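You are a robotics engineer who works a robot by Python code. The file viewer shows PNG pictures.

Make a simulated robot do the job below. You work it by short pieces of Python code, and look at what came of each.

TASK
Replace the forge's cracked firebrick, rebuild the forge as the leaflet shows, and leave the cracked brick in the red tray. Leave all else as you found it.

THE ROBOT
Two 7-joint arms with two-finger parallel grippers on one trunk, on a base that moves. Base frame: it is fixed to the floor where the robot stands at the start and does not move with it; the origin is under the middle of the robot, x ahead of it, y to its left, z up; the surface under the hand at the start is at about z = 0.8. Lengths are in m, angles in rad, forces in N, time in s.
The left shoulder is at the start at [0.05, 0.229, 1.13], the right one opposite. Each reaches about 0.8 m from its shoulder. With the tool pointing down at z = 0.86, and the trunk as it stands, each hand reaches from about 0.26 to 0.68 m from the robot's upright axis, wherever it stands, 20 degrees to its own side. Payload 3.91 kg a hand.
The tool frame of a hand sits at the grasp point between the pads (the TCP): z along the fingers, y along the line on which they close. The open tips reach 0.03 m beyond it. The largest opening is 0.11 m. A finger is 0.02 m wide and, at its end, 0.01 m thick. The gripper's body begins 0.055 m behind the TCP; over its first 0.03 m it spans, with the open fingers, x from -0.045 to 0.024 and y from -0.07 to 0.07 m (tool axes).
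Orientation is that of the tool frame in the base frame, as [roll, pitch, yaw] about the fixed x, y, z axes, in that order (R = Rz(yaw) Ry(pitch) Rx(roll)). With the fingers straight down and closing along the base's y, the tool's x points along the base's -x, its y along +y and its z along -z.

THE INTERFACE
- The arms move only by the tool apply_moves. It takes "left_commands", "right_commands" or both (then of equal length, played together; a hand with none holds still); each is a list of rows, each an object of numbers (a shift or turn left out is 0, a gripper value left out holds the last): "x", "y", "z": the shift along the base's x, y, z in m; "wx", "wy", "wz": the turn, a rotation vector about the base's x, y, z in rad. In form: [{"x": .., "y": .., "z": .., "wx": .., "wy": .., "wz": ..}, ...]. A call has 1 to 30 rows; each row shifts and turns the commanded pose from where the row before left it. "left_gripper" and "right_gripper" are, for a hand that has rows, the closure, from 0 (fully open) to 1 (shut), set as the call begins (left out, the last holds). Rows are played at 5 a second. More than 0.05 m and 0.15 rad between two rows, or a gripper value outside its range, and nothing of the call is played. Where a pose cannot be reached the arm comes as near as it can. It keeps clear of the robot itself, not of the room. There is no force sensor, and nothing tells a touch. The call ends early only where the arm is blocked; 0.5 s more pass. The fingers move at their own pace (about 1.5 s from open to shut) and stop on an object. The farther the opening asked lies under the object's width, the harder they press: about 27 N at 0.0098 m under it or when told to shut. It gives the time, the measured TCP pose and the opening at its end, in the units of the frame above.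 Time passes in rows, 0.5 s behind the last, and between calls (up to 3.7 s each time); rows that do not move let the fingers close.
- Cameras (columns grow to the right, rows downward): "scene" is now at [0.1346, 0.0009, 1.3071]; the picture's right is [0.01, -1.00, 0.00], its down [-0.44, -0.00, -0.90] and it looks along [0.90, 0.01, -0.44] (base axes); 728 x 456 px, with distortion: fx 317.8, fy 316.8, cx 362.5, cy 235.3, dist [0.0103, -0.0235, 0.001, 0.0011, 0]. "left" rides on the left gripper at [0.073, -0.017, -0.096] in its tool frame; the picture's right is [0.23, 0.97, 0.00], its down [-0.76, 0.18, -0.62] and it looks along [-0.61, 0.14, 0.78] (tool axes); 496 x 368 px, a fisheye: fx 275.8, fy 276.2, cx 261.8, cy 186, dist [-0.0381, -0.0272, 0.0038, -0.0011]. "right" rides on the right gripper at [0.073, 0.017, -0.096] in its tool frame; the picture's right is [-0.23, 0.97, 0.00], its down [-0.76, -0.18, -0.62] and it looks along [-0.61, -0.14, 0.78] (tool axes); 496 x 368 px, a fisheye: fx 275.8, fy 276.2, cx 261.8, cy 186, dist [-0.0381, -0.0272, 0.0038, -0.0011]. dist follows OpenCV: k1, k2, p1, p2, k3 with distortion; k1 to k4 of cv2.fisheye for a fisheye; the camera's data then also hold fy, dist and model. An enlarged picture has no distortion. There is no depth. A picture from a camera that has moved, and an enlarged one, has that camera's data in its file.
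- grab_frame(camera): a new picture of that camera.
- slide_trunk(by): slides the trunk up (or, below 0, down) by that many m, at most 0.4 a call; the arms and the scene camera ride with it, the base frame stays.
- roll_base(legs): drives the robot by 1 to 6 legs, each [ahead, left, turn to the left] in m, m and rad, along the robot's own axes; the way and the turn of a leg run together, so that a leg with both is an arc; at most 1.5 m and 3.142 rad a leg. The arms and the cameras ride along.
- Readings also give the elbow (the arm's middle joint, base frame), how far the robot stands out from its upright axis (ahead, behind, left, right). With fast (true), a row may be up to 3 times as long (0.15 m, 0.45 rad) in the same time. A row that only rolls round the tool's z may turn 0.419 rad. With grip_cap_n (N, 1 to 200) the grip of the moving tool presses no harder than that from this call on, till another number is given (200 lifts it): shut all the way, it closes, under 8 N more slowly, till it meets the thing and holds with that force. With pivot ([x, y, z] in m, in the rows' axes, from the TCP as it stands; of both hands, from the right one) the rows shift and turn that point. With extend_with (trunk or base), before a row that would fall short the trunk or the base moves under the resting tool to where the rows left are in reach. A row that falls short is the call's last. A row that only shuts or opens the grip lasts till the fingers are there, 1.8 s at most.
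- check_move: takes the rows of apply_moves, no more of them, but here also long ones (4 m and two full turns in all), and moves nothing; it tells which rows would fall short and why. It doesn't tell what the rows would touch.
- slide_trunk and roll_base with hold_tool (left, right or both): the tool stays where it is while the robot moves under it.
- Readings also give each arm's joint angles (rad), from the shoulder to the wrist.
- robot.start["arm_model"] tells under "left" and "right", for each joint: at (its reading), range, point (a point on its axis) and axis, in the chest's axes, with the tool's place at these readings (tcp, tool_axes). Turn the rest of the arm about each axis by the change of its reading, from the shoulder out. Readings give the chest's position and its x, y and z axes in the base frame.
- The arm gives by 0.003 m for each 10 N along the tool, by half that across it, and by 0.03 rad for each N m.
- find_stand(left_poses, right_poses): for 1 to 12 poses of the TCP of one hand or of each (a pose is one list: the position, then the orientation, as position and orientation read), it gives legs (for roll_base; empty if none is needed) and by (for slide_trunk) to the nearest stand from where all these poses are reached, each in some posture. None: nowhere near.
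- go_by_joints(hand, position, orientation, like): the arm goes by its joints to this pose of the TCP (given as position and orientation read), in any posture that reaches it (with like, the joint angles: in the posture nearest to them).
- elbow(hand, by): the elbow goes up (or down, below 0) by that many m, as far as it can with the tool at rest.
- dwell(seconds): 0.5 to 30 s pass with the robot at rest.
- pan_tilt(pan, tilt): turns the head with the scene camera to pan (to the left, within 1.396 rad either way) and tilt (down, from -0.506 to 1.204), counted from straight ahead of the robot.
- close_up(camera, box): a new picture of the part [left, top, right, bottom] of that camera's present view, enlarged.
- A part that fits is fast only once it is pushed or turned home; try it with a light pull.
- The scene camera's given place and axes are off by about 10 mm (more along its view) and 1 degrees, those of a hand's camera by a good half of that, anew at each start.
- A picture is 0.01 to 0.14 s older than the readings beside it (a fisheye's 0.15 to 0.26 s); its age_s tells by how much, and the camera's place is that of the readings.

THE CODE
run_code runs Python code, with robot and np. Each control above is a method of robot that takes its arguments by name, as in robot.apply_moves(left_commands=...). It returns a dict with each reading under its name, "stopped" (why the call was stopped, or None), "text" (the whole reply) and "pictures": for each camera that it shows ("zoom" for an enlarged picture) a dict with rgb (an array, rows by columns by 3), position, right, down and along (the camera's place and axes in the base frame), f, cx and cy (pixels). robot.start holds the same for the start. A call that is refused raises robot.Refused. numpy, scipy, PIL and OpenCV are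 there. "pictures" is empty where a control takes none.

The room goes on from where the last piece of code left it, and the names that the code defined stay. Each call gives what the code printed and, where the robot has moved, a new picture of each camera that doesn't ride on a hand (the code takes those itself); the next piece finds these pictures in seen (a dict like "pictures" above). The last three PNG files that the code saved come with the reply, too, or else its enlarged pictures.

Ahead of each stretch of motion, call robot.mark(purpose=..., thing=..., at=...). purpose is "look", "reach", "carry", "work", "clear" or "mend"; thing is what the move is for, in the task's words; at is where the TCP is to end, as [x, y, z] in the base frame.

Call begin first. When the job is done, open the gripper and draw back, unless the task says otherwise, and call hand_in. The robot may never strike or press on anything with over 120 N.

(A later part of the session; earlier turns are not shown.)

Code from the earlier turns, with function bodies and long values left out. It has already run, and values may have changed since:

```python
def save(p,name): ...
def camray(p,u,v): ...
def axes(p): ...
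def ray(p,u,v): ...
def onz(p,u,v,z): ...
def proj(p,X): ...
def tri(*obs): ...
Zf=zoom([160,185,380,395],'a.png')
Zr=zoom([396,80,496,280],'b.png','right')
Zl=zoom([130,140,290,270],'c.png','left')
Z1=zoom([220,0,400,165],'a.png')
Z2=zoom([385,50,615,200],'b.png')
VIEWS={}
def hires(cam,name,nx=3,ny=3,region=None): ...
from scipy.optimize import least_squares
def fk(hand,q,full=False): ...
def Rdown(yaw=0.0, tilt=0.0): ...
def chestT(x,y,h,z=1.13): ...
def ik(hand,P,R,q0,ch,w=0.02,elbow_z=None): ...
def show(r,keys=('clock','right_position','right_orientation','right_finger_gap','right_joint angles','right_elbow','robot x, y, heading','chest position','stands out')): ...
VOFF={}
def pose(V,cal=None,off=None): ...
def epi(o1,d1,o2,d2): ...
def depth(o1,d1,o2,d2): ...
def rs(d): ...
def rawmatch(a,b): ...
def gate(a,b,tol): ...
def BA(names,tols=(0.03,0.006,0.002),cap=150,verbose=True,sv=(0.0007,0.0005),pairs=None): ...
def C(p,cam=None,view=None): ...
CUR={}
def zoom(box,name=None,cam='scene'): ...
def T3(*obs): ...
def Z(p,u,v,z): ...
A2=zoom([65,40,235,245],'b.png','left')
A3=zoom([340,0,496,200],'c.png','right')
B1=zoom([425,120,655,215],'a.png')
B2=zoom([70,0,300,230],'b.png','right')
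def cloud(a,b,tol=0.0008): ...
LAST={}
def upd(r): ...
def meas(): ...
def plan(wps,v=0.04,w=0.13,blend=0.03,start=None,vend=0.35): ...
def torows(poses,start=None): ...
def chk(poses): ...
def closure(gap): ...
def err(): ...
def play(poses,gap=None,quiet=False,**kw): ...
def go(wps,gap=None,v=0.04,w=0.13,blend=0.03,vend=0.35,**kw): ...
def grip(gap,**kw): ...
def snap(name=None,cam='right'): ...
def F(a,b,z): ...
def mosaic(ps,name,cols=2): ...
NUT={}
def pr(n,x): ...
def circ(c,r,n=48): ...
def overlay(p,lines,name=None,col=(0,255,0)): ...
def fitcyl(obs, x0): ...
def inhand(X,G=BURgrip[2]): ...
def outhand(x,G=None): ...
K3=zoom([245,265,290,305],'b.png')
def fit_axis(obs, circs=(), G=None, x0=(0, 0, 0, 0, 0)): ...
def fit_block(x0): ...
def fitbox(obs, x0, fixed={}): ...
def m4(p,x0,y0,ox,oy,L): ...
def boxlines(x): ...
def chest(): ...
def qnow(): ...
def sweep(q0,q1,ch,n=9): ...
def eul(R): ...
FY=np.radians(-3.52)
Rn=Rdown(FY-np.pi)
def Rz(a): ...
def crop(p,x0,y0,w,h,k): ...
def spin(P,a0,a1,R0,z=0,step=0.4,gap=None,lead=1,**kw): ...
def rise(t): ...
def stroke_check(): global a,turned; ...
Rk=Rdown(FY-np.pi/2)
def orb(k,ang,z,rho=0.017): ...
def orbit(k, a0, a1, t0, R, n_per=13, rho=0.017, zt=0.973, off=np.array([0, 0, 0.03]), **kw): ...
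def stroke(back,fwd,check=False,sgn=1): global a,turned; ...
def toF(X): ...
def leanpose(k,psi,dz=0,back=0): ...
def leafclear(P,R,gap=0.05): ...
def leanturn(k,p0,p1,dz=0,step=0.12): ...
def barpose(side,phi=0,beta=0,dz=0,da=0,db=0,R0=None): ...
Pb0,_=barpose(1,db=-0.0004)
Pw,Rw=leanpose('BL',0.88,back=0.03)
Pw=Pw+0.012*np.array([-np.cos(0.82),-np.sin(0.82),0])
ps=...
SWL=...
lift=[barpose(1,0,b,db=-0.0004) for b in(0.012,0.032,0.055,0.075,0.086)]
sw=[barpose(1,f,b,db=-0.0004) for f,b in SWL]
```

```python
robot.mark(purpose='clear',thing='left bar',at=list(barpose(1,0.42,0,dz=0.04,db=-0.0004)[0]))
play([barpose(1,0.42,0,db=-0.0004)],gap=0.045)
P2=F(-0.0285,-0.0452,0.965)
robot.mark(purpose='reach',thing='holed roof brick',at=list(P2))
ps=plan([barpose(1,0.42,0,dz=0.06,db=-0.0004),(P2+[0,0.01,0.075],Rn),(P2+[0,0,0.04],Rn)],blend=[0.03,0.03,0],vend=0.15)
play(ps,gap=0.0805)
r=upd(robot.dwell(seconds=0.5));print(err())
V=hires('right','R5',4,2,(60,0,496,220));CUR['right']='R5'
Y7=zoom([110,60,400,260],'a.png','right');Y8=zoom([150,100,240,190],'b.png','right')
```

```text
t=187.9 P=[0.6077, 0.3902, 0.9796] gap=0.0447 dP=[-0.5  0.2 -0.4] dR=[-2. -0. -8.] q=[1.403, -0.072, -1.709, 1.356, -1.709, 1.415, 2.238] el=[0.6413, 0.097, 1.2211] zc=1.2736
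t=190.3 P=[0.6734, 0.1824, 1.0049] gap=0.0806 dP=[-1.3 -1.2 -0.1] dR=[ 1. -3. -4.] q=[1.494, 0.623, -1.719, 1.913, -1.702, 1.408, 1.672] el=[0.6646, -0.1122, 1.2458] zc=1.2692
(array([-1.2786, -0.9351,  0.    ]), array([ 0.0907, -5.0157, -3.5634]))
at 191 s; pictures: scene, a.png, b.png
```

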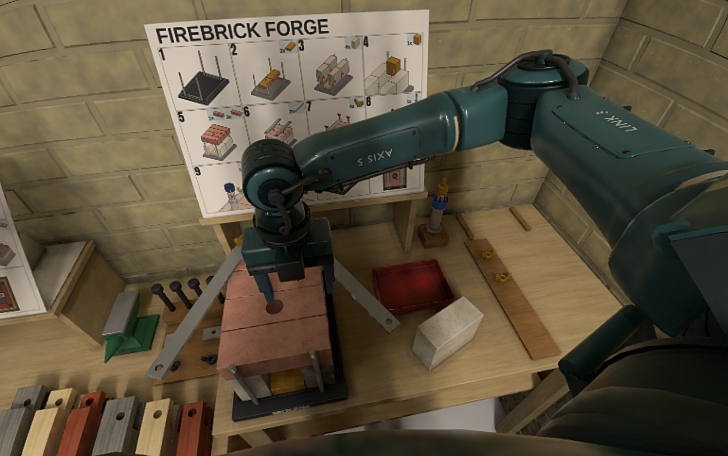

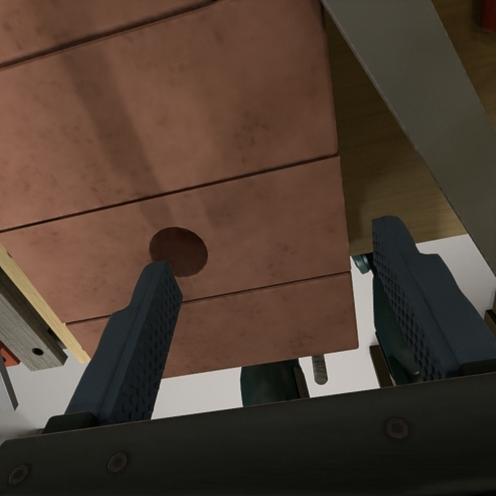

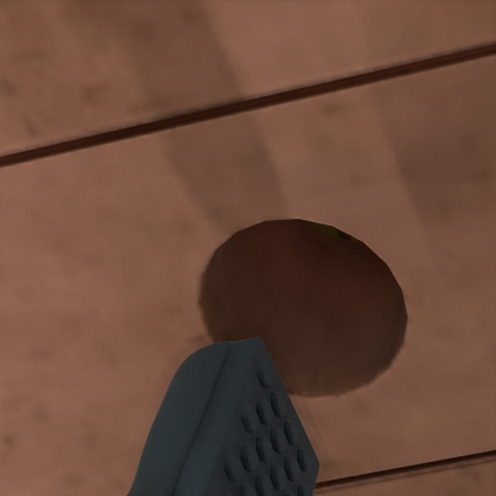

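```python
BA([n for n in VIEWS if n!='R3'],tols=(0.004,0.0015),verbose=False);print({n:np.round(VOFF[n]*1e3,1) for n in('R2','R4','R5')})
for a_,b_ in[('R2','R4'),('R2','R5'),('R4','R5'),('S2','R5'),('L1','R5')]:
    X=cloud(a_,b_);k=(abs(X[:,2]-0.953)<0.005);print(a_,b_,k.sum(),np.percentile(X[k,2],[25,50,75]) if k.sum() else '')
ZR=0.953
def fitcirc(p,pts,z):
    X=np.array([Z(p,u,v,z) for u,v in pts])[:,:2]
    s=least_squares(lambda x:np.linalg.norm(X-x[:2],axis=1)-x[2],np.r_[X.mean(0),0.013]);return np.r_[s.x[:2],z],s.x[2]
h,r_=fitcirc(Y8,[(200,297),(212,255),(245,228),(290,219),(350,236),(390,270),(407,320),(390,365),(335,396),(296,393),(212,342)],ZR);print('hole',toF(h),r_)
h2,r2=fitcirc(K3,[(244,250),(262,200),(310,158),(375,142),(440,165),(463,215),(440,268),(385,308),(330,318),(270,300)],ZR);print('hole scene',toF(h2),r2)
for n,u,v in[('j23 R',338,157),('j12 R',349,272),('front R',358,347),('j23 mid',170,195),('j12 mid',260,288),('j23 L',0,232),('j12 L',67,324)]: print(n,toF(Z(Y7,u,v,ZR)))
def tipl(gap,G=None,dz=0):
    P,R=G or meas();out=[]
    for s in(-1,1):
        out.append(np.array([[x,s*(gap/2+y),0.03] for x,y in[(-.01,0),(.01,0),(.01,.01),(-.01,.01),(-.01,0)]])@R.T+P+[0,0,dz])
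    return out
overlay(Y7,tipl(0.0806)+tipl(0.0806,dz=ZR-(meas()[0][2]-0.03)),'a.png')
overlay(Y8,tipl(0.0806)+tipl(0.0806,dz=ZR-(meas()[0][2]-0.03)),'b.png')
```

```text
scene [13.2507  3.0185  6.3053 -5.8806  9.5109 15.9192] sd [0.7 0.8 0.8 0.5 0.6 0.8]
left [-7.2223 -0.6283  9.3527 -0.9288  0.6518 -5.9673] sd [0.8 0.9 0.9 0.6 0.7 0.7]
right [ -7.6303   2.326   -1.558   -3.3867  -5.0274 -12.2754] sd [0.7 0.5 0.9 0.3 0.4 0.8]
{'R2': array([-0.5, -0.3,  0.1, -0.1,  0.2, -0.5]), 'R4': array([ 0.6,  0.9,  0.3, -0.3, -0.4,  0.5]), 'R5': array([-0.4, -0.9, -0.2,  0.5,  0.3, -0.2])}
R2 R4 7 [0.9541 0.9543 0.9547]
R2 R5 0 
R4 R5 1 [0.954 0.954 0.954]
S2 R5 0 
L1 R5 0 
hole [-0.0295 -0.0001  0.953 ] 0.014034310130201427
hole scene [-0.029  -0.0007  0.953 ] 0.0139616355243012
j23 R [-0.0012 -0.0796  0.953 ]
j12 R [-0.0591 -0.0789  0.953 ]
front R [-0.1142 -0.0794  0.953 ]
j23 mid [-0.001  -0.0072  0.953 ]
j12 mid [-0.0589 -0.0334  0.953 ]
j23 L [-0.0002  0.0762  0.953 ]
j12 L [-0.0592  0.0774  0.953 ]
at 191 s; pictures: a.png, b.png
```

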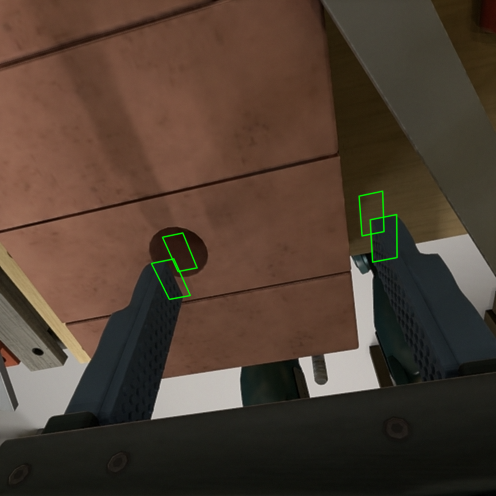

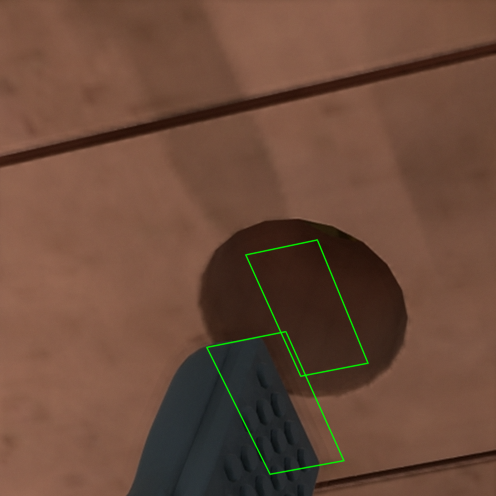

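```python
P2=F(-0.0288,-0.0458,0.9665)
go([(P2+[0,0,0.012],Rn)],v=0.014)
if err()[0][2]<1.8:
    go([(P2,Rn)],v=0.008)
    if err()[0][2]<1.8: play([(P2,Rn)]*2,gap=0.0)
Y9=zoom([110,60,400,260],'a.png','right');zoom([222,255,362,385],'b.png')
```

```text
t=191.8 P=[0.6733, 0.1831, 0.9786] gap=0.0806 dP=[-1.   0.   0.1] dR=[ 0. -5. -4.] q=[1.445, 0.611, -1.745, 1.887, -1.754, 1.368, 1.67] el=[0.6634, -0.111, 1.2303] zc=1.2692
t=192.9 P=[0.675, 0.1834, 0.9654] gap=0.0806 dP=[ 0.7  0.3 -1.1] dR=[ 1. -3. -4.] q=[1.422, 0.607, -1.758, 1.874, -1.777, 1.349, 1.669] el=[0.6613, -0.1121, 1.225] zc=1.2692
t=193.9 P=[0.6749, 0.1834, 0.9653] gap=0.0651 dP=[ 0.6  0.3 -1.2] dR=[ 0. -3. -4.] q=[1.422, 0.607, -1.758, 1.874, -1.777, 1.349, 1.669] el=[0.6613, -0.1121, 1.225] zc=1.2692
at 194 s; pictures: scene, a.png, b.png
```

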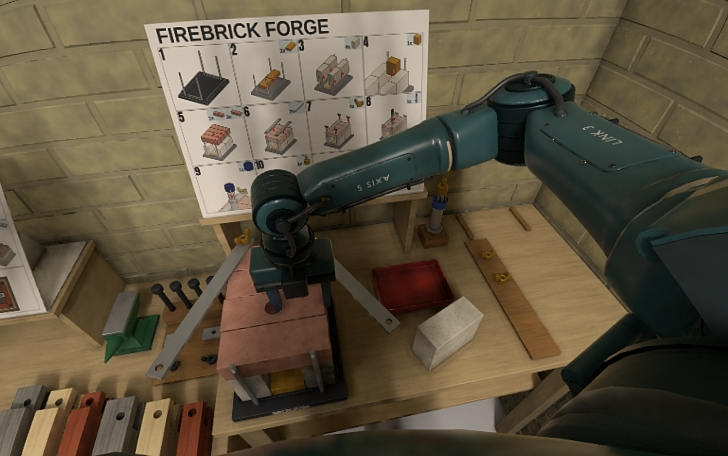

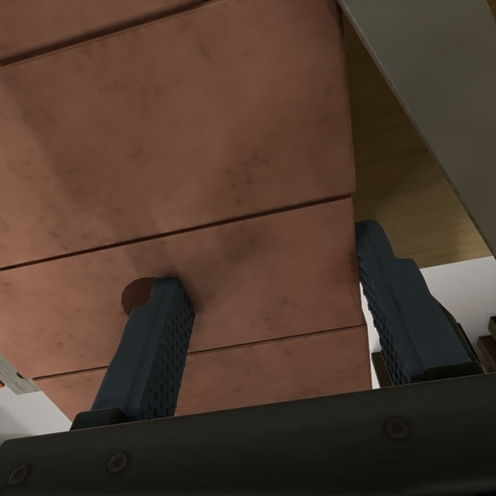

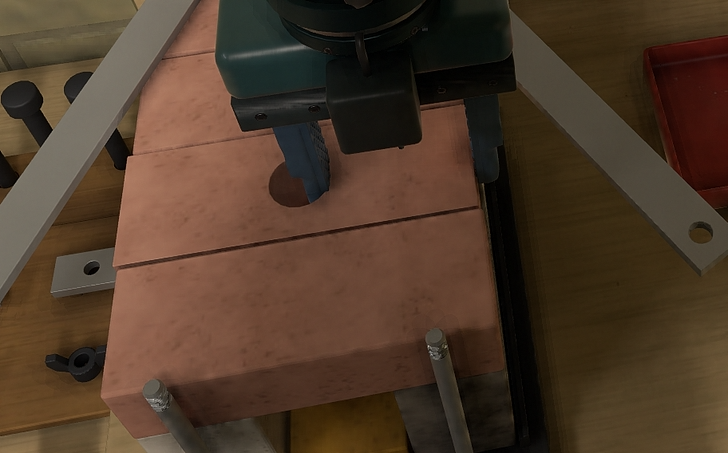

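```python
PK2=np.array([0.725,-0.172,0]);Q90=Rz(np.pi/2)
P2park=np.r_[(PK2+Q90@(P2-F(-0.029,0,0.9665)))[:2],0.9665-0.9035+0.8037];R2park=Q90@Rn
robot.mark(purpose='carry',thing='holed roof brick to the bench',at=list(P2park))
go([(P2+[0,0,0.03],Rn)],v=0.01)
Y10=zoom([110,60,400,260],'a.png','right');zoom([222,255,362,385],'b.png')
```

```text
t=195.3 P=[0.674, 0.1827, 0.9963] gap=0.0651 dP=[-0.3 -0.4 -0.2] dR=[-2. -4. -4.] q=[1.471, 0.618, -1.719, 1.904, -1.721, 1.405, 1.67] el=[0.6647, -0.1143, 1.2384] zc=1.2692
at 195 s; pictures: scene, a.png, b.png
```

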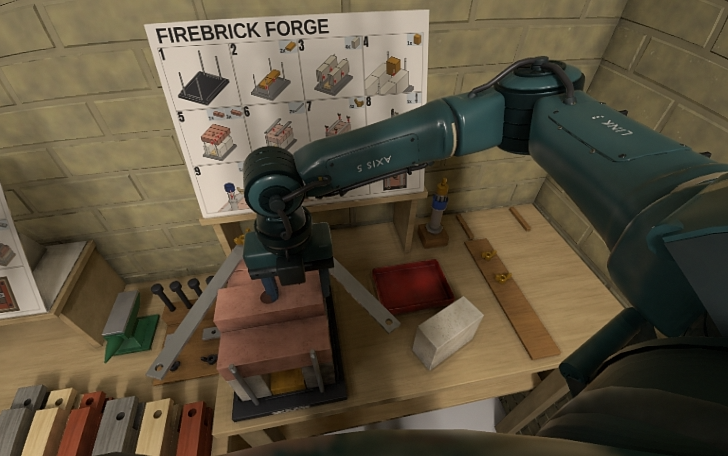

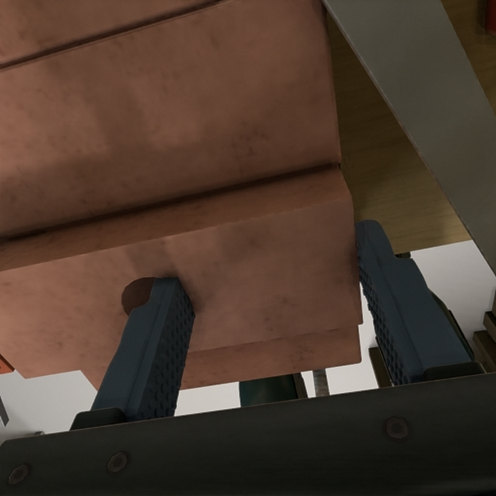

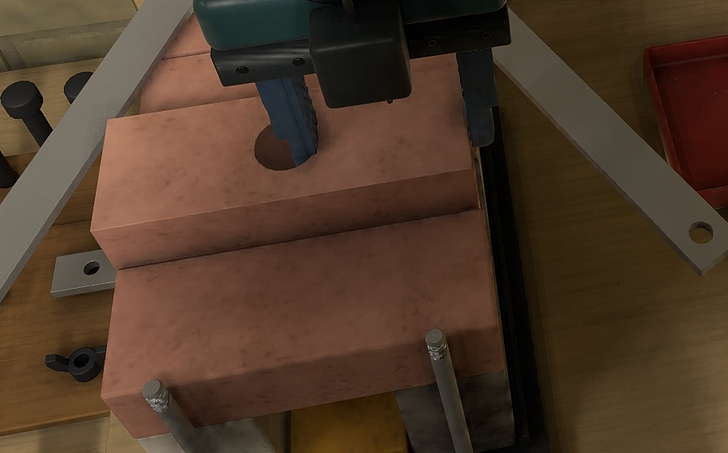

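```python
def leafclear(P,R,gap=0.05):
    pts=[[x,y,z] for x in(-0.024,0.024) for y in np.linspace(-0.07,0.07,8) for z in(-0.055,-0.08,-0.11)]+[[-0.045,y,z] for y in(-.02,.02) for z in(-0.055,-0.11)]+[[x,y*(gap/2+0.012),z] for x in(-.01,.01) for y in(-1,1) for z in np.linspace(-0.05,0.03,9)]+[[0.073+x,0.017+y,-0.105+z] for x in(-.03,.03) for y in(-.025,.025) for z in(-.03,.02)]
    X=np.array(pts)@R.T+P
    lim=np.maximum(0.861,0.864+0.335*(X[:,2]-1.013))+0.063*(X[:,1]-0.274)
    d=np.maximum(np.maximum(lim-X[:,0],-0.093-X[:,1]),np.where(X[:,0]<0.86,0.985-X[:,2],-1))
    d=np.where(X[:,2]<0.985,np.maximum(d,0.01),d)
    out=d.min()
    if BURIN: out=min(out,np.maximum(np.linalg.norm(X[:,:2]-[0.885,-0.158],axis=1)-0.026,X[:,2]-1.0).min())
    return round(float(out),4)
BURIN=True
FARL=[(np.array([0.70,0.0,1.03]),Rdown(FY-2.4)),(np.array([0.62,0.33,1.03]),Rn)]
ps=plan([(P2+[0,0,0.09],Rn),([0.715,-0.07,1.05],Rdown(FY-2.0)),(P2park+[-0.005,0,0.13],R2park),(P2park+[0,0,0.006],R2park)],blend=[0.012,0.06,0.03,0],v=0.035,vend=0.15)
print(min(leafclear(*p,gap=0.066) for p in ps))
t=chk(ps+plan([(P2park+[0,0,0.08],R2park)]+FARL,start=ps[-1]))
if 'short' not in t and min(leafclear(*p,gap=0.066) for p in ps)>0.008:
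    play(ps)
    go([(P2park+[0,0,0.0005],R2park)],v=0.004)
    zoom([110,60,400,260],'a.png','right');zoom([400,230,560,370],'b.png')
```

```text
0.017
39 rows: every row is in reach
t=199.7 P=[0.7703, -0.1752, 0.8728] gap=0.0651 dP=[-0.4 -0.6  0.1] dR=[ 1. -2. -2.] q=[1.222, 1.283, -1.822, 1.478, -1.627, 0.976, -0.979] el=[0.5469, -0.2842, 1.2329] zc=1.2722
t=200.6 P=[0.7713, -0.1746, 0.8669] gap=0.0651 dP=[ 0.6  0.  -0.3] dR=[ 1. -2. -2.] q=[1.21, 1.269, -1.824, 1.464, -1.625, 0.963, -0.979] el=[0.5503, -0.2795, 1.2304] zc=1.2722
at 201 s; pictures: scene, a.png, b.png
```

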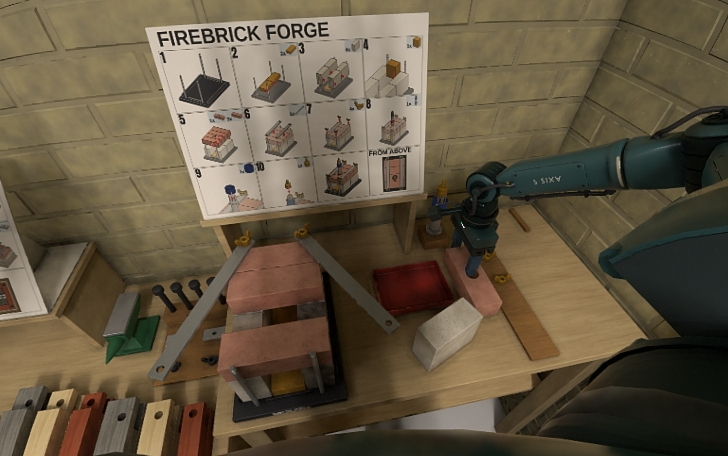

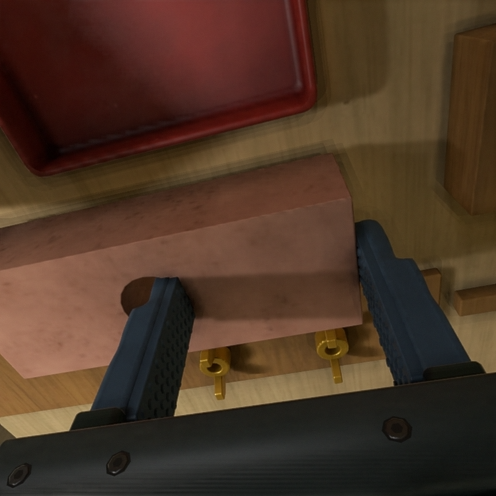

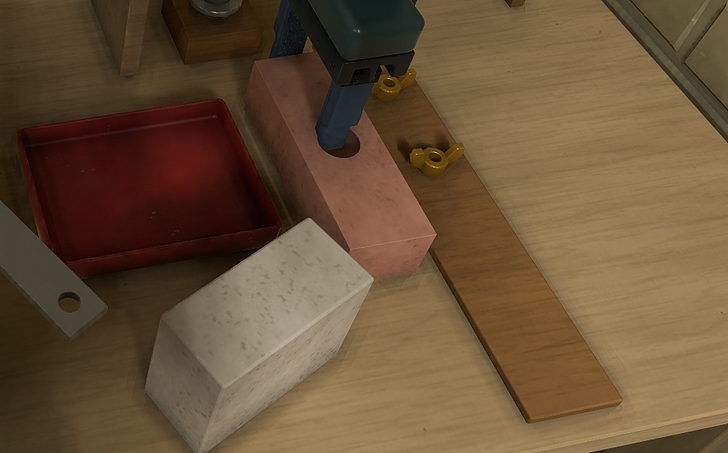

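```python
go([(P2park+[0,0,-0.003],R2park)],v=0.004)
zoom([215,255,355,425],'a.png')
```

```text
t=201.3 P=[0.7715, -0.1754, 0.8645] gap=0.0651 dP=[ 0.8 -0.8  0.8] dR=[ 1. -2. -4.] q=[1.203, 1.264, -1.824, 1.454, -1.623, 0.955, -0.983] el=[0.5475, -0.2812, 1.2281] zc=1.2722
at 201 s; pictures: scene, a.png
```

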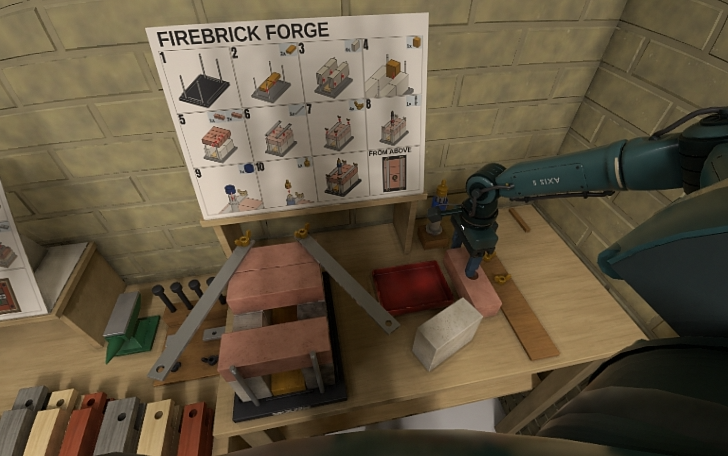

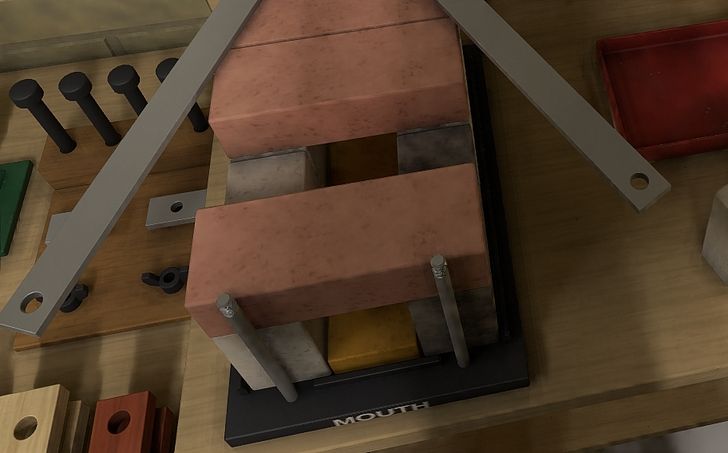

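```python
P2park=P2park+[0.0003,-0.0002,-0.0016]
robot.mark(purpose='clear',thing='holed roof brick',at=list(P2park+[0,0,0.05]))
play([(P2park,R2park)],gap=0.0805)
P1=F(-0.0868,-0.0008,0.958)
robot.mark(purpose='reach',thing='front roof brick',at=list(P1))
ps=plan([(P2park+[0,0,0.06],R2park),([0.72,-0.02,1.02],Rk),(P1+[0,-0.02,0.085],Rk),(P1+[0,0,0.04],Rk),(P1,Rk)],blend=[0.025,0.06,0.03,0.01,0],vend=0.2)
print(min(leafclear(*p,gap=0.08) for p in ps),[np.round(p[0],3) for p in ps[:4]])
if 'short' not in chk(ps) and min(leafclear(*p,gap=0.08) for p in ps)>0.008:
    play(ps)
    Y11=snap('a.png');zoom([400,230,560,370],'b.png')
```

```text
t=202.0 P=[0.7703, -0.1737, 0.8646] gap=0.0804 dP=[-0.7  1.1 -0.5] dR=[ 1. -2. -4.] q=[1.203, 1.267, -1.824, 1.461, -1.625, 0.955, -0.979] el=[0.5487, -0.2805, 1.2271] zc=1.2723
0.0167 [array([ 0.771, -0.175,  0.883]), array([ 0.77 , -0.173,  0.914]), array([ 0.762, -0.148,  0.941]), array([ 0.752, -0.116,  0.961])]
17 rows: every row is in reach
t=205.9 P=[0.6183, 0.231, 0.9584] gap=0.0804 dP=[-0.9 -0.5  0.4] dR=[ 1. -2. -4.] q=[1.421, 0.435, -1.792, 1.911, -1.801, 1.349, 0.314] el=[0.6714, -0.0551, 1.2176] zc=1.2652
at 206 s; pictures: scene, a.png, b.png
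```

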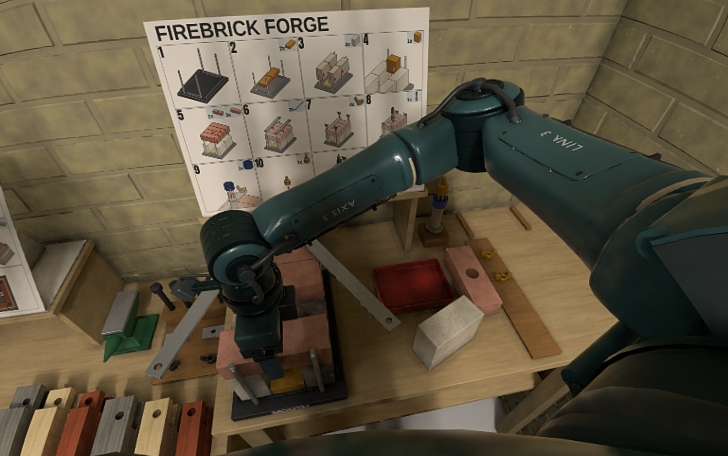

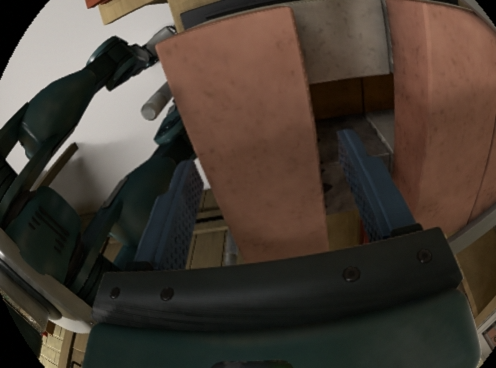

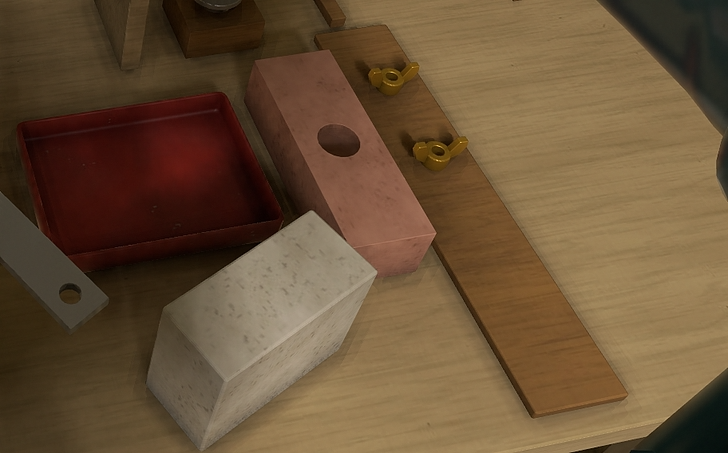

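```python
play([(P1,Rk)]*2,gap=0.0)
Y12=zoom([100,0,400,270],None,'right')
fa=np.array([np.cos(FY),np.sin(FY),0]);fb_=np.array([-np.sin(FY),np.cos(FY),0])
P1park=np.r_[PK2[:2],0.9048]
robot.mark(purpose='carry',thing='front roof brick to the bench',at=list(P1park))
ps=plan([(P1+0.005*fa+[0,0,0.02],Rk),(P1+0.008*fa+[0,0,0.092],Rk),([0.71,-0.03,1.05],Rdown(FY-2.6)),(P1park+[0,0,0.11],Rn),(P1park+[0,0,0.006],Rn)],blend=[0.01,0.012,0.06,0.035,0],v=0.035,vend=0.15)
cl=min(leafclear(*p,gap=0.057) for p in ps);print(cl)
t=chk(ps+plan([(P1park+[0,0,0.07],Rn)]+FARL,start=ps[-1]))
if 'short' not in t and cl>0.008 and 0.05<LAST['right_finger_gap']<0.06:
    play(ps)
    go([(P1park+[0,0,-0.001],Rn)],v=0.004)
    zoom([100,0,400,270],'a.png','right');zoom([400,210,560,370],'b.png')
```

```text
t=207.0 P=[0.6183, 0.2312, 0.9585] gap=0.0569 dP=[-0.9 -0.3  0.5] dR=[ 1. -2. -4.] q=[1.421, 0.435, -1.792, 1.911, -1.801, 1.349, 0.314] el=[0.6714, -0.0551, 1.2176] zc=1.2651
0.032
38 rows: every row is in reach
t=212.0 P=[0.7245, -0.1736, 0.9105] gap=0.0569 dP=[-0.5 -1.6 -0.3] dR=[ 4. -0.  0.] q=[1.251, 1.464, -1.768, 1.758, -1.709, 1.072, 0.691] el=[0.5039, -0.3126, 1.2472] zc=1.2672
t=213.1 P=[0.7248, -0.1709, 0.9048] gap=0.0569 dP=[-0.2  1.1  1. ] dR=[ 4. -0.  0.] q=[1.237, 1.454, -1.773, 1.747, -1.714, 1.052, 0.695] el=[0.5038, -0.3118, 1.2464] zc=1.2672
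at 213 s; pictures: scene, a.png, b.png
```

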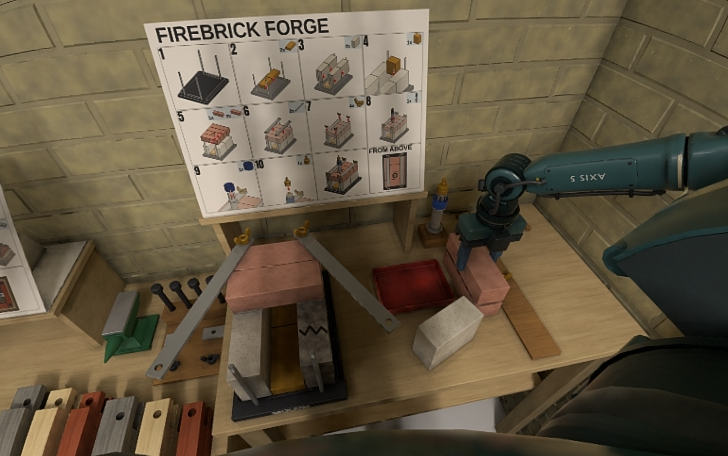

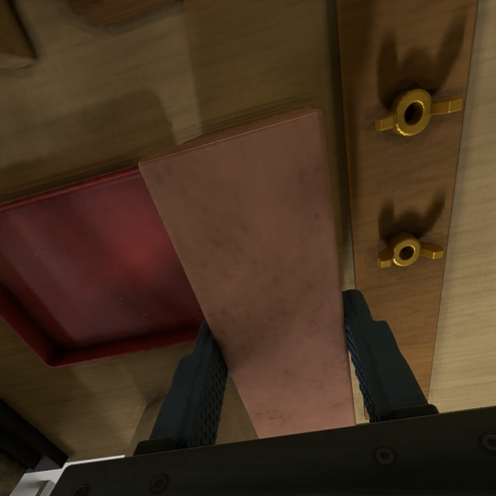

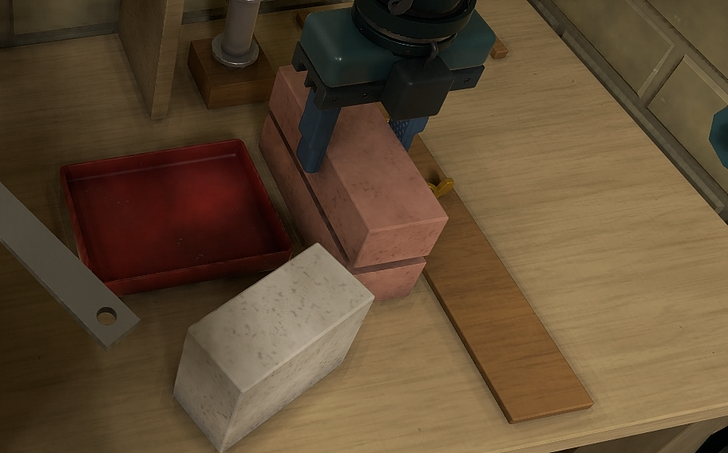

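```python
zoom([470,280,520,320],'a.png');AA=zoom([270,285,370,405],'b.png');AB=zoom([225,285,350,420],'c.png')
```

```text
at 213 s; pictures: a.png, b.png, c.png
```

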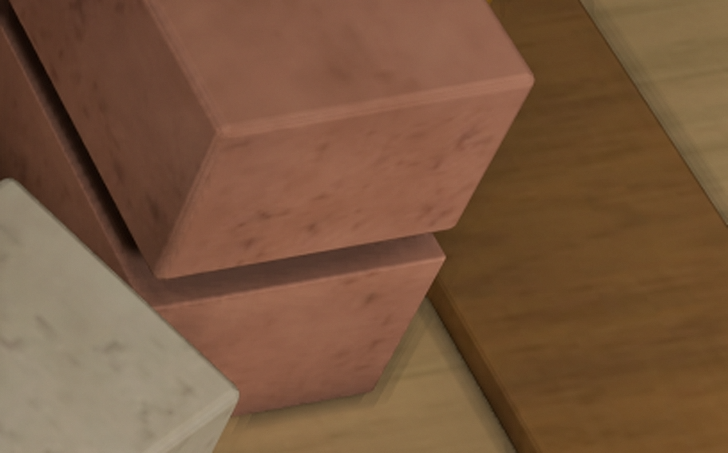

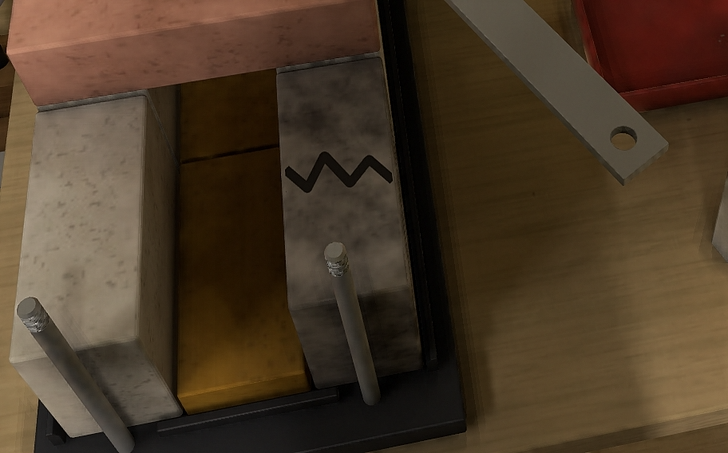

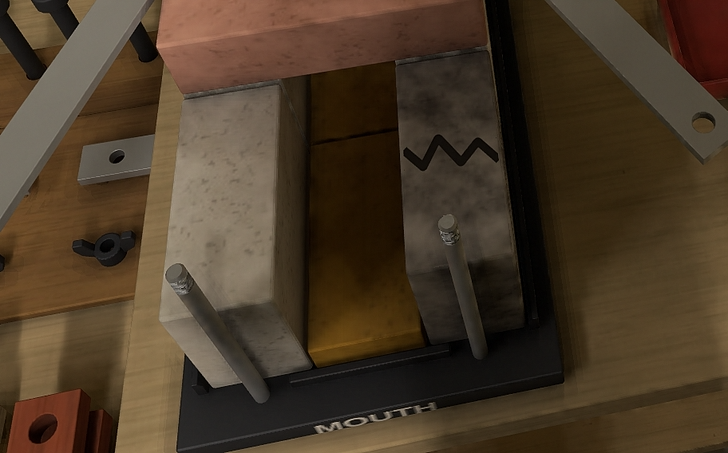

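```python
ST1=zoom([470,280,520,320])
for n,o in dict(wallFR=[(Zf,389,296),(Zr,247,173),(Zl,60,246),(Z1,404,281)],wallFL=[(Zl,380,306),(Z1,173,254),(AA,10,360),(AB,159,318)],wallFRbot=[(Zr,162,120),(Zl,108,140),(Z1,415,392),(AB,523,325)],baseFR=[(A2,221,71),(A3,85,260),(Zr,137,82),(AB,563,372)]).items():
    X,e=T3(*o);print(n,toF(X),e)
# near end of the stack lies in the plane x = const of the parked bricks
def onplane(p,u,v,X0,n):
    o,d=ray(C(p),u,v);return o+d*((np.array(X0)-o)@n)/(d@n)
X0=np.r_[PK2[:2],0]-0.0795*fa
for n,u,v in[('up TL',219,133),('up TR',534,78),('up BL',156,278),('up BR',457,228),('lo TR',445,258),('lo BR',372,392)]: print(n,onplane(ST1,u,v,X0,fa))
```

```text
wallFR [-0.1134 -0.0794  0.9084] [0.001, 0.0002, 0.0004, 0.0009]
wallFL [-0.1124  0.0791  0.9069] [0.001, 0.0004, 0.0007, 0.0005]
wallFRbot [-0.1152 -0.0802  0.8236] [0.0005, 0.0021, 0.0013, 0.0018]
baseFR [-0.1398 -0.0971  0.8108] [0.0011, 0.0005, 0.0025, 0.003]
up TL [ 0.6474 -0.1379  0.9026]
up TR [ 0.644  -0.1937  0.9028]
up BL [ 0.6474 -0.1384  0.8596]
up BR [ 0.6439 -0.1948  0.8584]
lo TR [ 0.6439 -0.1958  0.8487]
lo BR [ 0.6439 -0.196   0.8042]
at 213 s; pictures: 480_zoom.png
```

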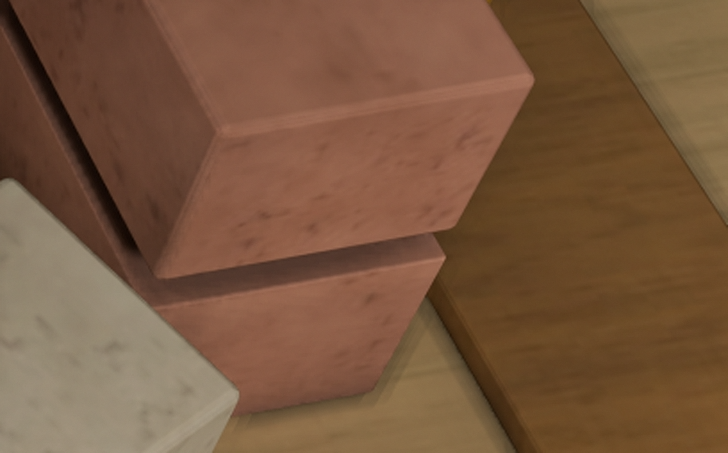

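```python
P1park[2]=0.8965;P2park[2]=0.8617
go([(P1park,Rn)],v=0.005)
zoom([470,280,520,320],'a.png');
```

```text
t=214.1 P=[0.7251, -0.1715, 0.8975] gap=0.0569 dP=[0.1 0.5 1. ] dR=[ 4. -0.  0.] q=[1.223, 1.44, -1.778, 1.731, -1.717, 1.031, 0.698] el=[0.5066, -0.309, 1.2433] zc=1.2673
at 214 s; pictures: scene, a.png
```

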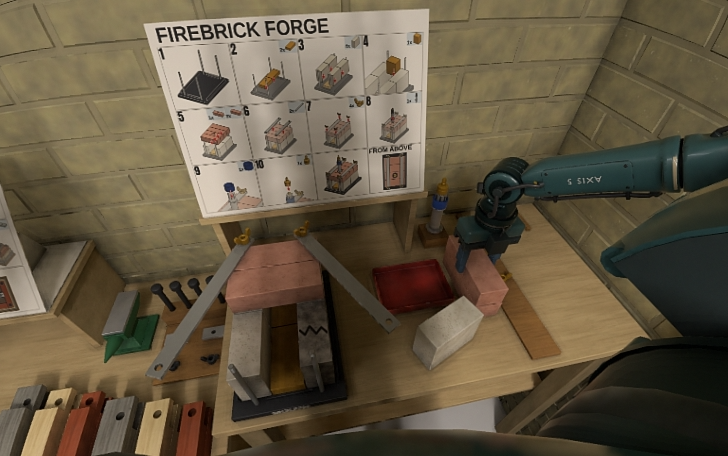

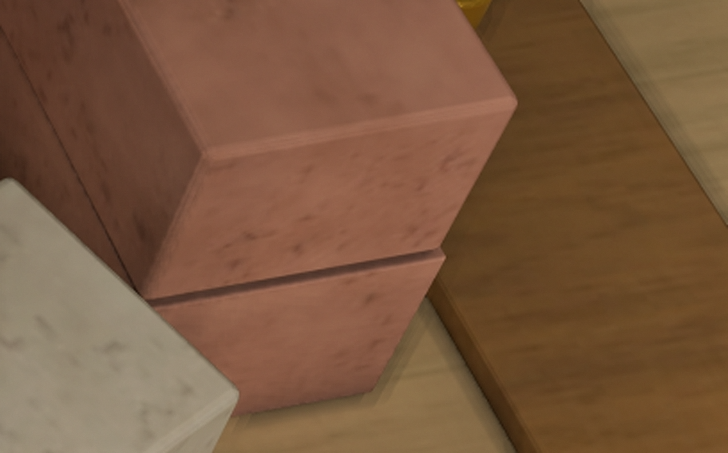

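```python
ZW=0.9085
for n,u,v in[('BL',279,72),('BR',382,57),('FR',414,287),('FL',287,307),('left brick BR',146,96),('left FR',137,342)]: print(n,toF(Z(AA,u,v,ZW)))
robot.mark(purpose='clear',thing='front roof brick',at=list(P1park+[0,0,0.05]))
P1park[2]=0.8972
play([(P1park,Rn)],gap=0.072)
P3=F(-0.058,-0.0555,0.912)
robot.mark(purpose='reach',thing='cracked firebrick',at=list(P3))
ps=plan([(P1park+[0,0,0.065],Rn),([0.71,-0.01,1.025],Rn),(P3+[0,-0.02,0.115],Rn),(P3+[0,0,0.05],Rn)],blend=[0.025,0.06,0.03,0],vend=0.15)
cl=min(leafclear(*p,gap=0.072) for p in ps);print(cl)
if 'short' not in chk(ps) and cl>0.008:
    play(ps);r=upd(robot.dwell(seconds=0.5))
    AC=zoom([130,10,380,260],'a.png','right');ACf=snap('b.png')
```

```text
BL [-0.0012 -0.0322  0.9085]
BR [-0.0023 -0.0806  0.9085]
FR [-0.1151 -0.0814  0.9085]
FL [-0.1134 -0.03    0.9085]
left brick BR [-0.0024  0.0288  0.9085]
left FR [-0.116   0.0292  0.9085]
t=214.7 P=[0.7252, -0.1714, 0.8975] gap=0.0718 dP=[0.2 0.6 0.3] dR=[ 3. -2.  0.] q=[1.223, 1.44, -1.778, 1.731, -1.717, 1.031, 0.698] el=[0.5066, -0.309, 1.2433] zc=1.2673
0.032
15 rows: every row is in reach
t=218.2 P=[0.6463, 0.1747, 0.9631] gap=0.0718 dP=[ 1.7 -0.5  1.1] dR=[1. 1. 0.] q=[1.346, 0.641, -1.686, 1.984, -1.838, 1.419, 1.737] el=[0.6559, -0.1227, 1.2018] zc=1.2621
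at 219 s; pictures: scene, a.png, b.png
```

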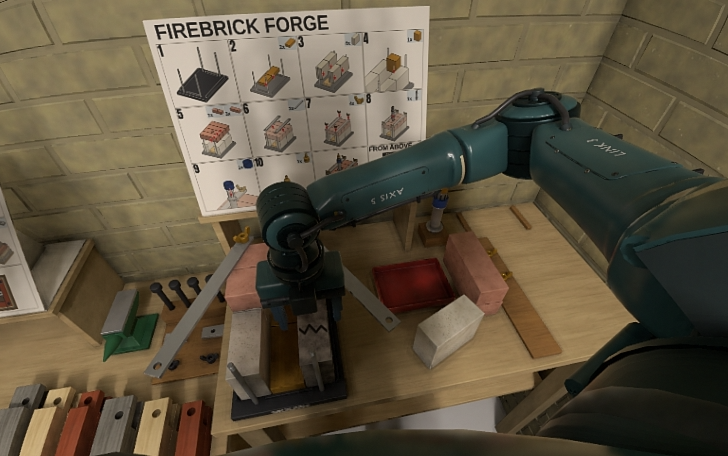

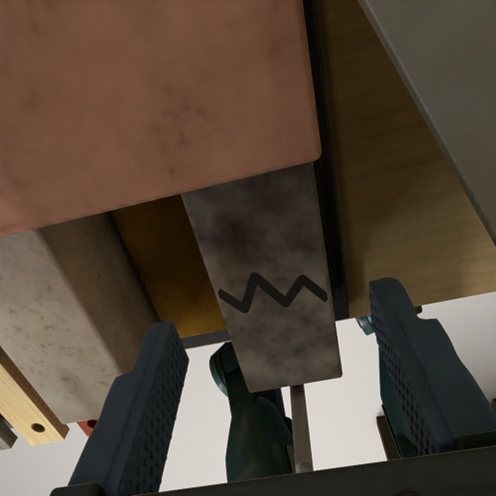

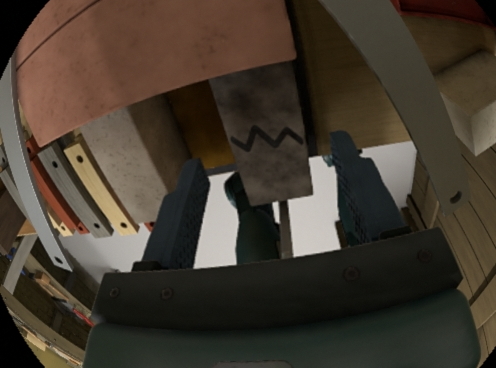

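```python
P3=F(-0.058,-0.0558,0.912)
go([(P3,Rn)],v=0.02)
play([(P3,Rn)]*2,gap=0.0)
G3=meas();AD=zoom([130,10,380,260],'a.png','right')
TR=np.array([0.748,-0.046,0.912-0.0165+0.003]);Rt=Rdown(np.radians(-7)-np.pi/2)
robot.mark(purpose='carry',thing='cracked firebrick to the red tray',at=list(TR))
go([(P3-0.0008*fa+[0,0,0.004],Rn),(P3-0.0008*fa+[0,0,0.012],Rn)],v=0.006,blend=0.001)
AE=zoom([270,285,370,405],'b.png');AF=zoom([365,245,465,325],'c.png')
```

```text
t=220.0 P=[0.6431, 0.1748, 0.9124] gap=0.0718 dP=[-1.5 -0.1  0.4] dR=[1. 1. 0.] q=[1.244, 0.614, -1.742, 1.902, -1.95, 1.33, 1.721] el=[0.6487, -0.1139, 1.1812] zc=1.2693
t=221.1 P=[0.6431, 0.175, 0.9123] gap=0.0496 dP=[-1.5  0.1  0.3] dR=[-2. -1.  0.] q=[1.244, 0.613, -1.742, 1.901, -1.95, 1.33, 1.721] el=[0.6487, -0.1139, 1.1812] zc=1.2693
t=222.8 P=[0.6437, 0.176, 0.9243] gap=0.0496 dP=[-0.1  1.1  0.3] dR=[-2.  1.  0.] q=[1.262, 0.618, -1.728, 1.925, -1.93, 1.353, 1.728] el=[0.6528, -0.1154, 1.1874] zc=1.2693
at 223 s; pictures: scene, a.png, b.png, c.png
```

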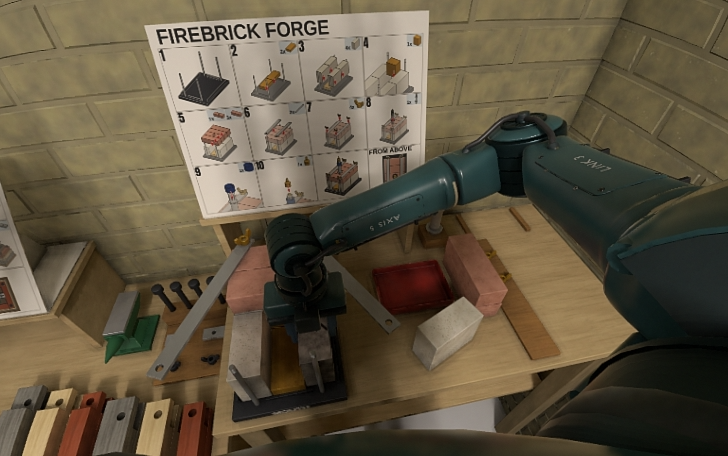

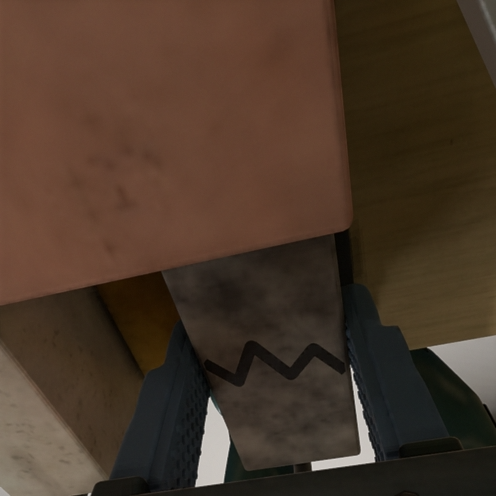

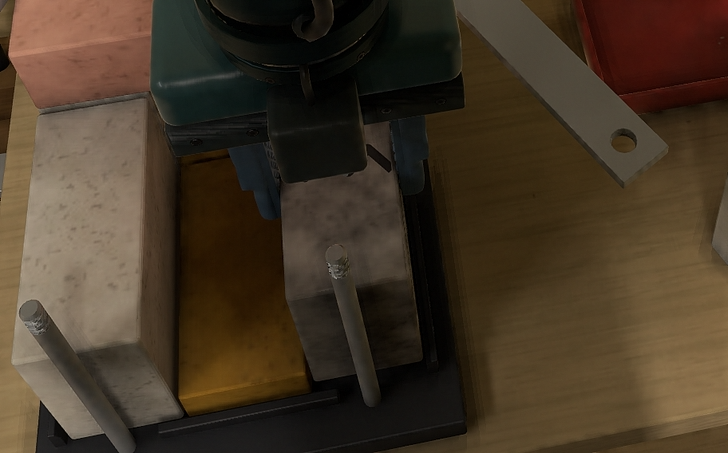

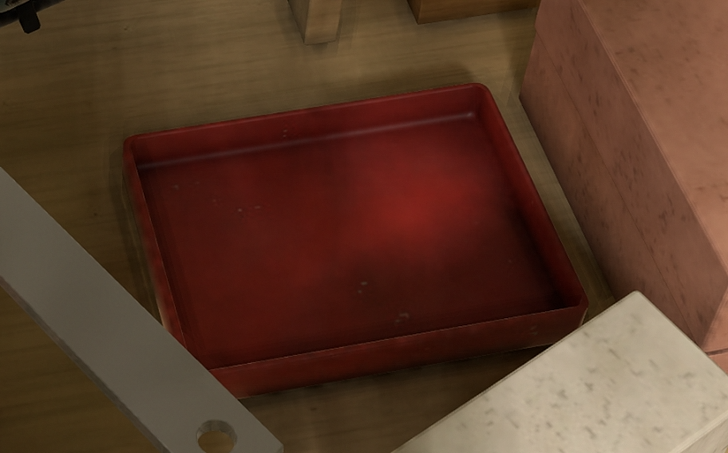

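```python
tb=pr('tray BL',T3((AF,126,140),(B1,46,208),(B2,463,372),(Z2,73,103)));tr_=pr('tray BR',T3((AF,485,85),(B1,270,238),(B2,347,383),(Z2,275,125)));tf=pr('tray FR',T3((AF,586,306),(B2,318,298)))
zr=0.824;c3=[Z(AF,126,140,zr),Z(AF,485,85,zr),Z(AF,586,306,zr)];tc=(c3[0]+c3[2])/2;dv=c3[0]-c3[1];ty=np.arctan2(dv[1],dv[0])-np.pi/2;print(c3,tc,np.degrees(ty))
TR=np.array([tc[0]-0.004,tc[1],0.900]);Rt=Rdown(ty-np.pi/2)
ps=plan([(P3-0.001*fa+[0,0,0.165],Rn),([0.70,0.03,1.08],Rdown(FY-2.2)),(TR+[-0.01,0,0.135],Rt),(TR+[0,0,0.06],Rt),(TR+[0,0,0.005],Rt)],blend=[0.012,0.05,0.03,0.02,0],v=0.035,vend=0.15)
cl=min(leafclear(*p,gap=0.05) for p in ps);print(cl,[np.round(p[0],3) for p in ps])
t=chk(ps+plan([(TR+[0,0,0.07],Rt)]+FARL,start=ps[-1]))
```

```text
tray BL [0.8161 0.024  0.8207] [0.0026, 0.0015, 0.003, 0.0016]
tray BR [ 0.7983 -0.1271  0.8275] [0.0, 0.0004, 0.0005, 0.0005]
tray FR [ 0.6832 -0.1131  0.8377] [0.001, 0.001]
[array([0.8106, 0.0238, 0.824 ]), array([ 0.801 , -0.1289,  0.824 ]), array([ 0.6909, -0.121 ,  0.824 ])] [ 0.7508 -0.0486  0.824 ] -3.6235722038286897
0.0238 [array([0.644, 0.175, 0.94 ]), array([0.644, 0.175, 0.968]), array([0.644, 0.175, 1.002]), array([0.644, 0.175, 1.037]), array([0.644, 0.174, 1.072]), array([0.652, 0.154, 1.077]), array([0.66 , 0.134, 1.078]), array([0.667, 0.114, 1.078]), array([0.675, 0.094, 1.079]), array([0.683, 0.074, 1.079]), array([0.691, 0.055, 1.078]), array([0.698, 0.036, 1.075]), array([0.706, 0.018, 1.07 ]), array([0.714, 0.001, 1.063]), array([ 0.721, -0.015,  1.054]), array([ 0.729, -0.032,  1.044]), array([ 0.738, -0.047,  1.021]), array([ 0.743, -0.049,  0.987]), array([ 0.747, -0.049,  0.952]), array([ 0.747, -0.049,  0.926]), array([ 0.747, -0.049,  0.91 ]), array([ 0.747, -0.049,  0.905])]
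40 rows: every row is in reach
at 223 s; pictures: scene
```

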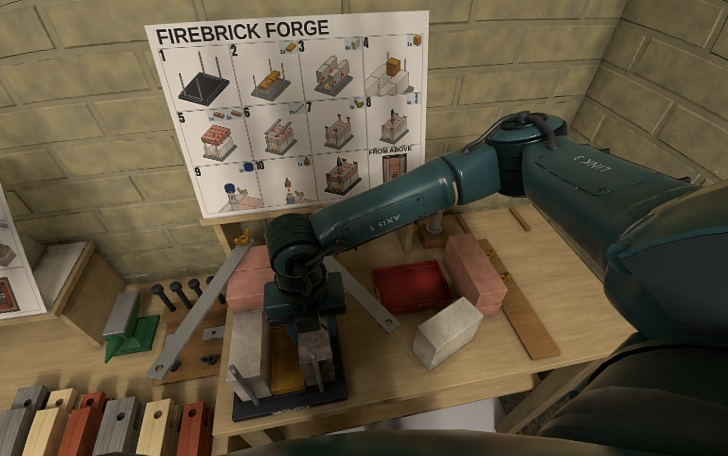

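```python
up=[(P3-0.001*fa+[0,0,z],Rn) for z in(0.022,0.037,0.055,0.075,0.095,0.115,0.137)]
ps=up+plan([(P3-0.001*fa+[0,0,0.17],Rn),([0.70,0.03,1.08],Rdown(FY-2.2)),(TR+[-0.01,0,0.135],Rt),(TR+[0,0,0.06],Rt),(TR+[0,0,0.005],Rt)],blend=[0.015,0.05,0.03,0.02,0],v=0.035,vend=0.15,start=up[-1])
play(ps)
go([(TR+[0,0,-0.001],Rt)],v=0.004)
zoom([365,225,465,325],'a.png');AG=zoom([250,275,370,415],'b.png')
```

```text
t=228.5 P=[0.7449, -0.0482, 0.9044] gap=0.0496 dP=[-1.9  0.4 -0.6] dR=[-0. -5. -4.] q=[1.222, 1.166, -1.702, 1.763, -1.813, 1.157, -0.545] el=[0.57, -0.2628, 1.2175] zc=1.2697
t=229.4 P=[0.7462, -0.049, 0.8999] gap=0.0496 dP=[-0.6 -0.4  0.9] dR=[-0. -3. -4.] q=[1.213, 1.159, -1.703, 1.751, -1.813, 1.148, -0.55] el=[0.5741, -0.2595, 1.2175] zc=1.2698
at 229 s; pictures: scene, a.png, b.png
```

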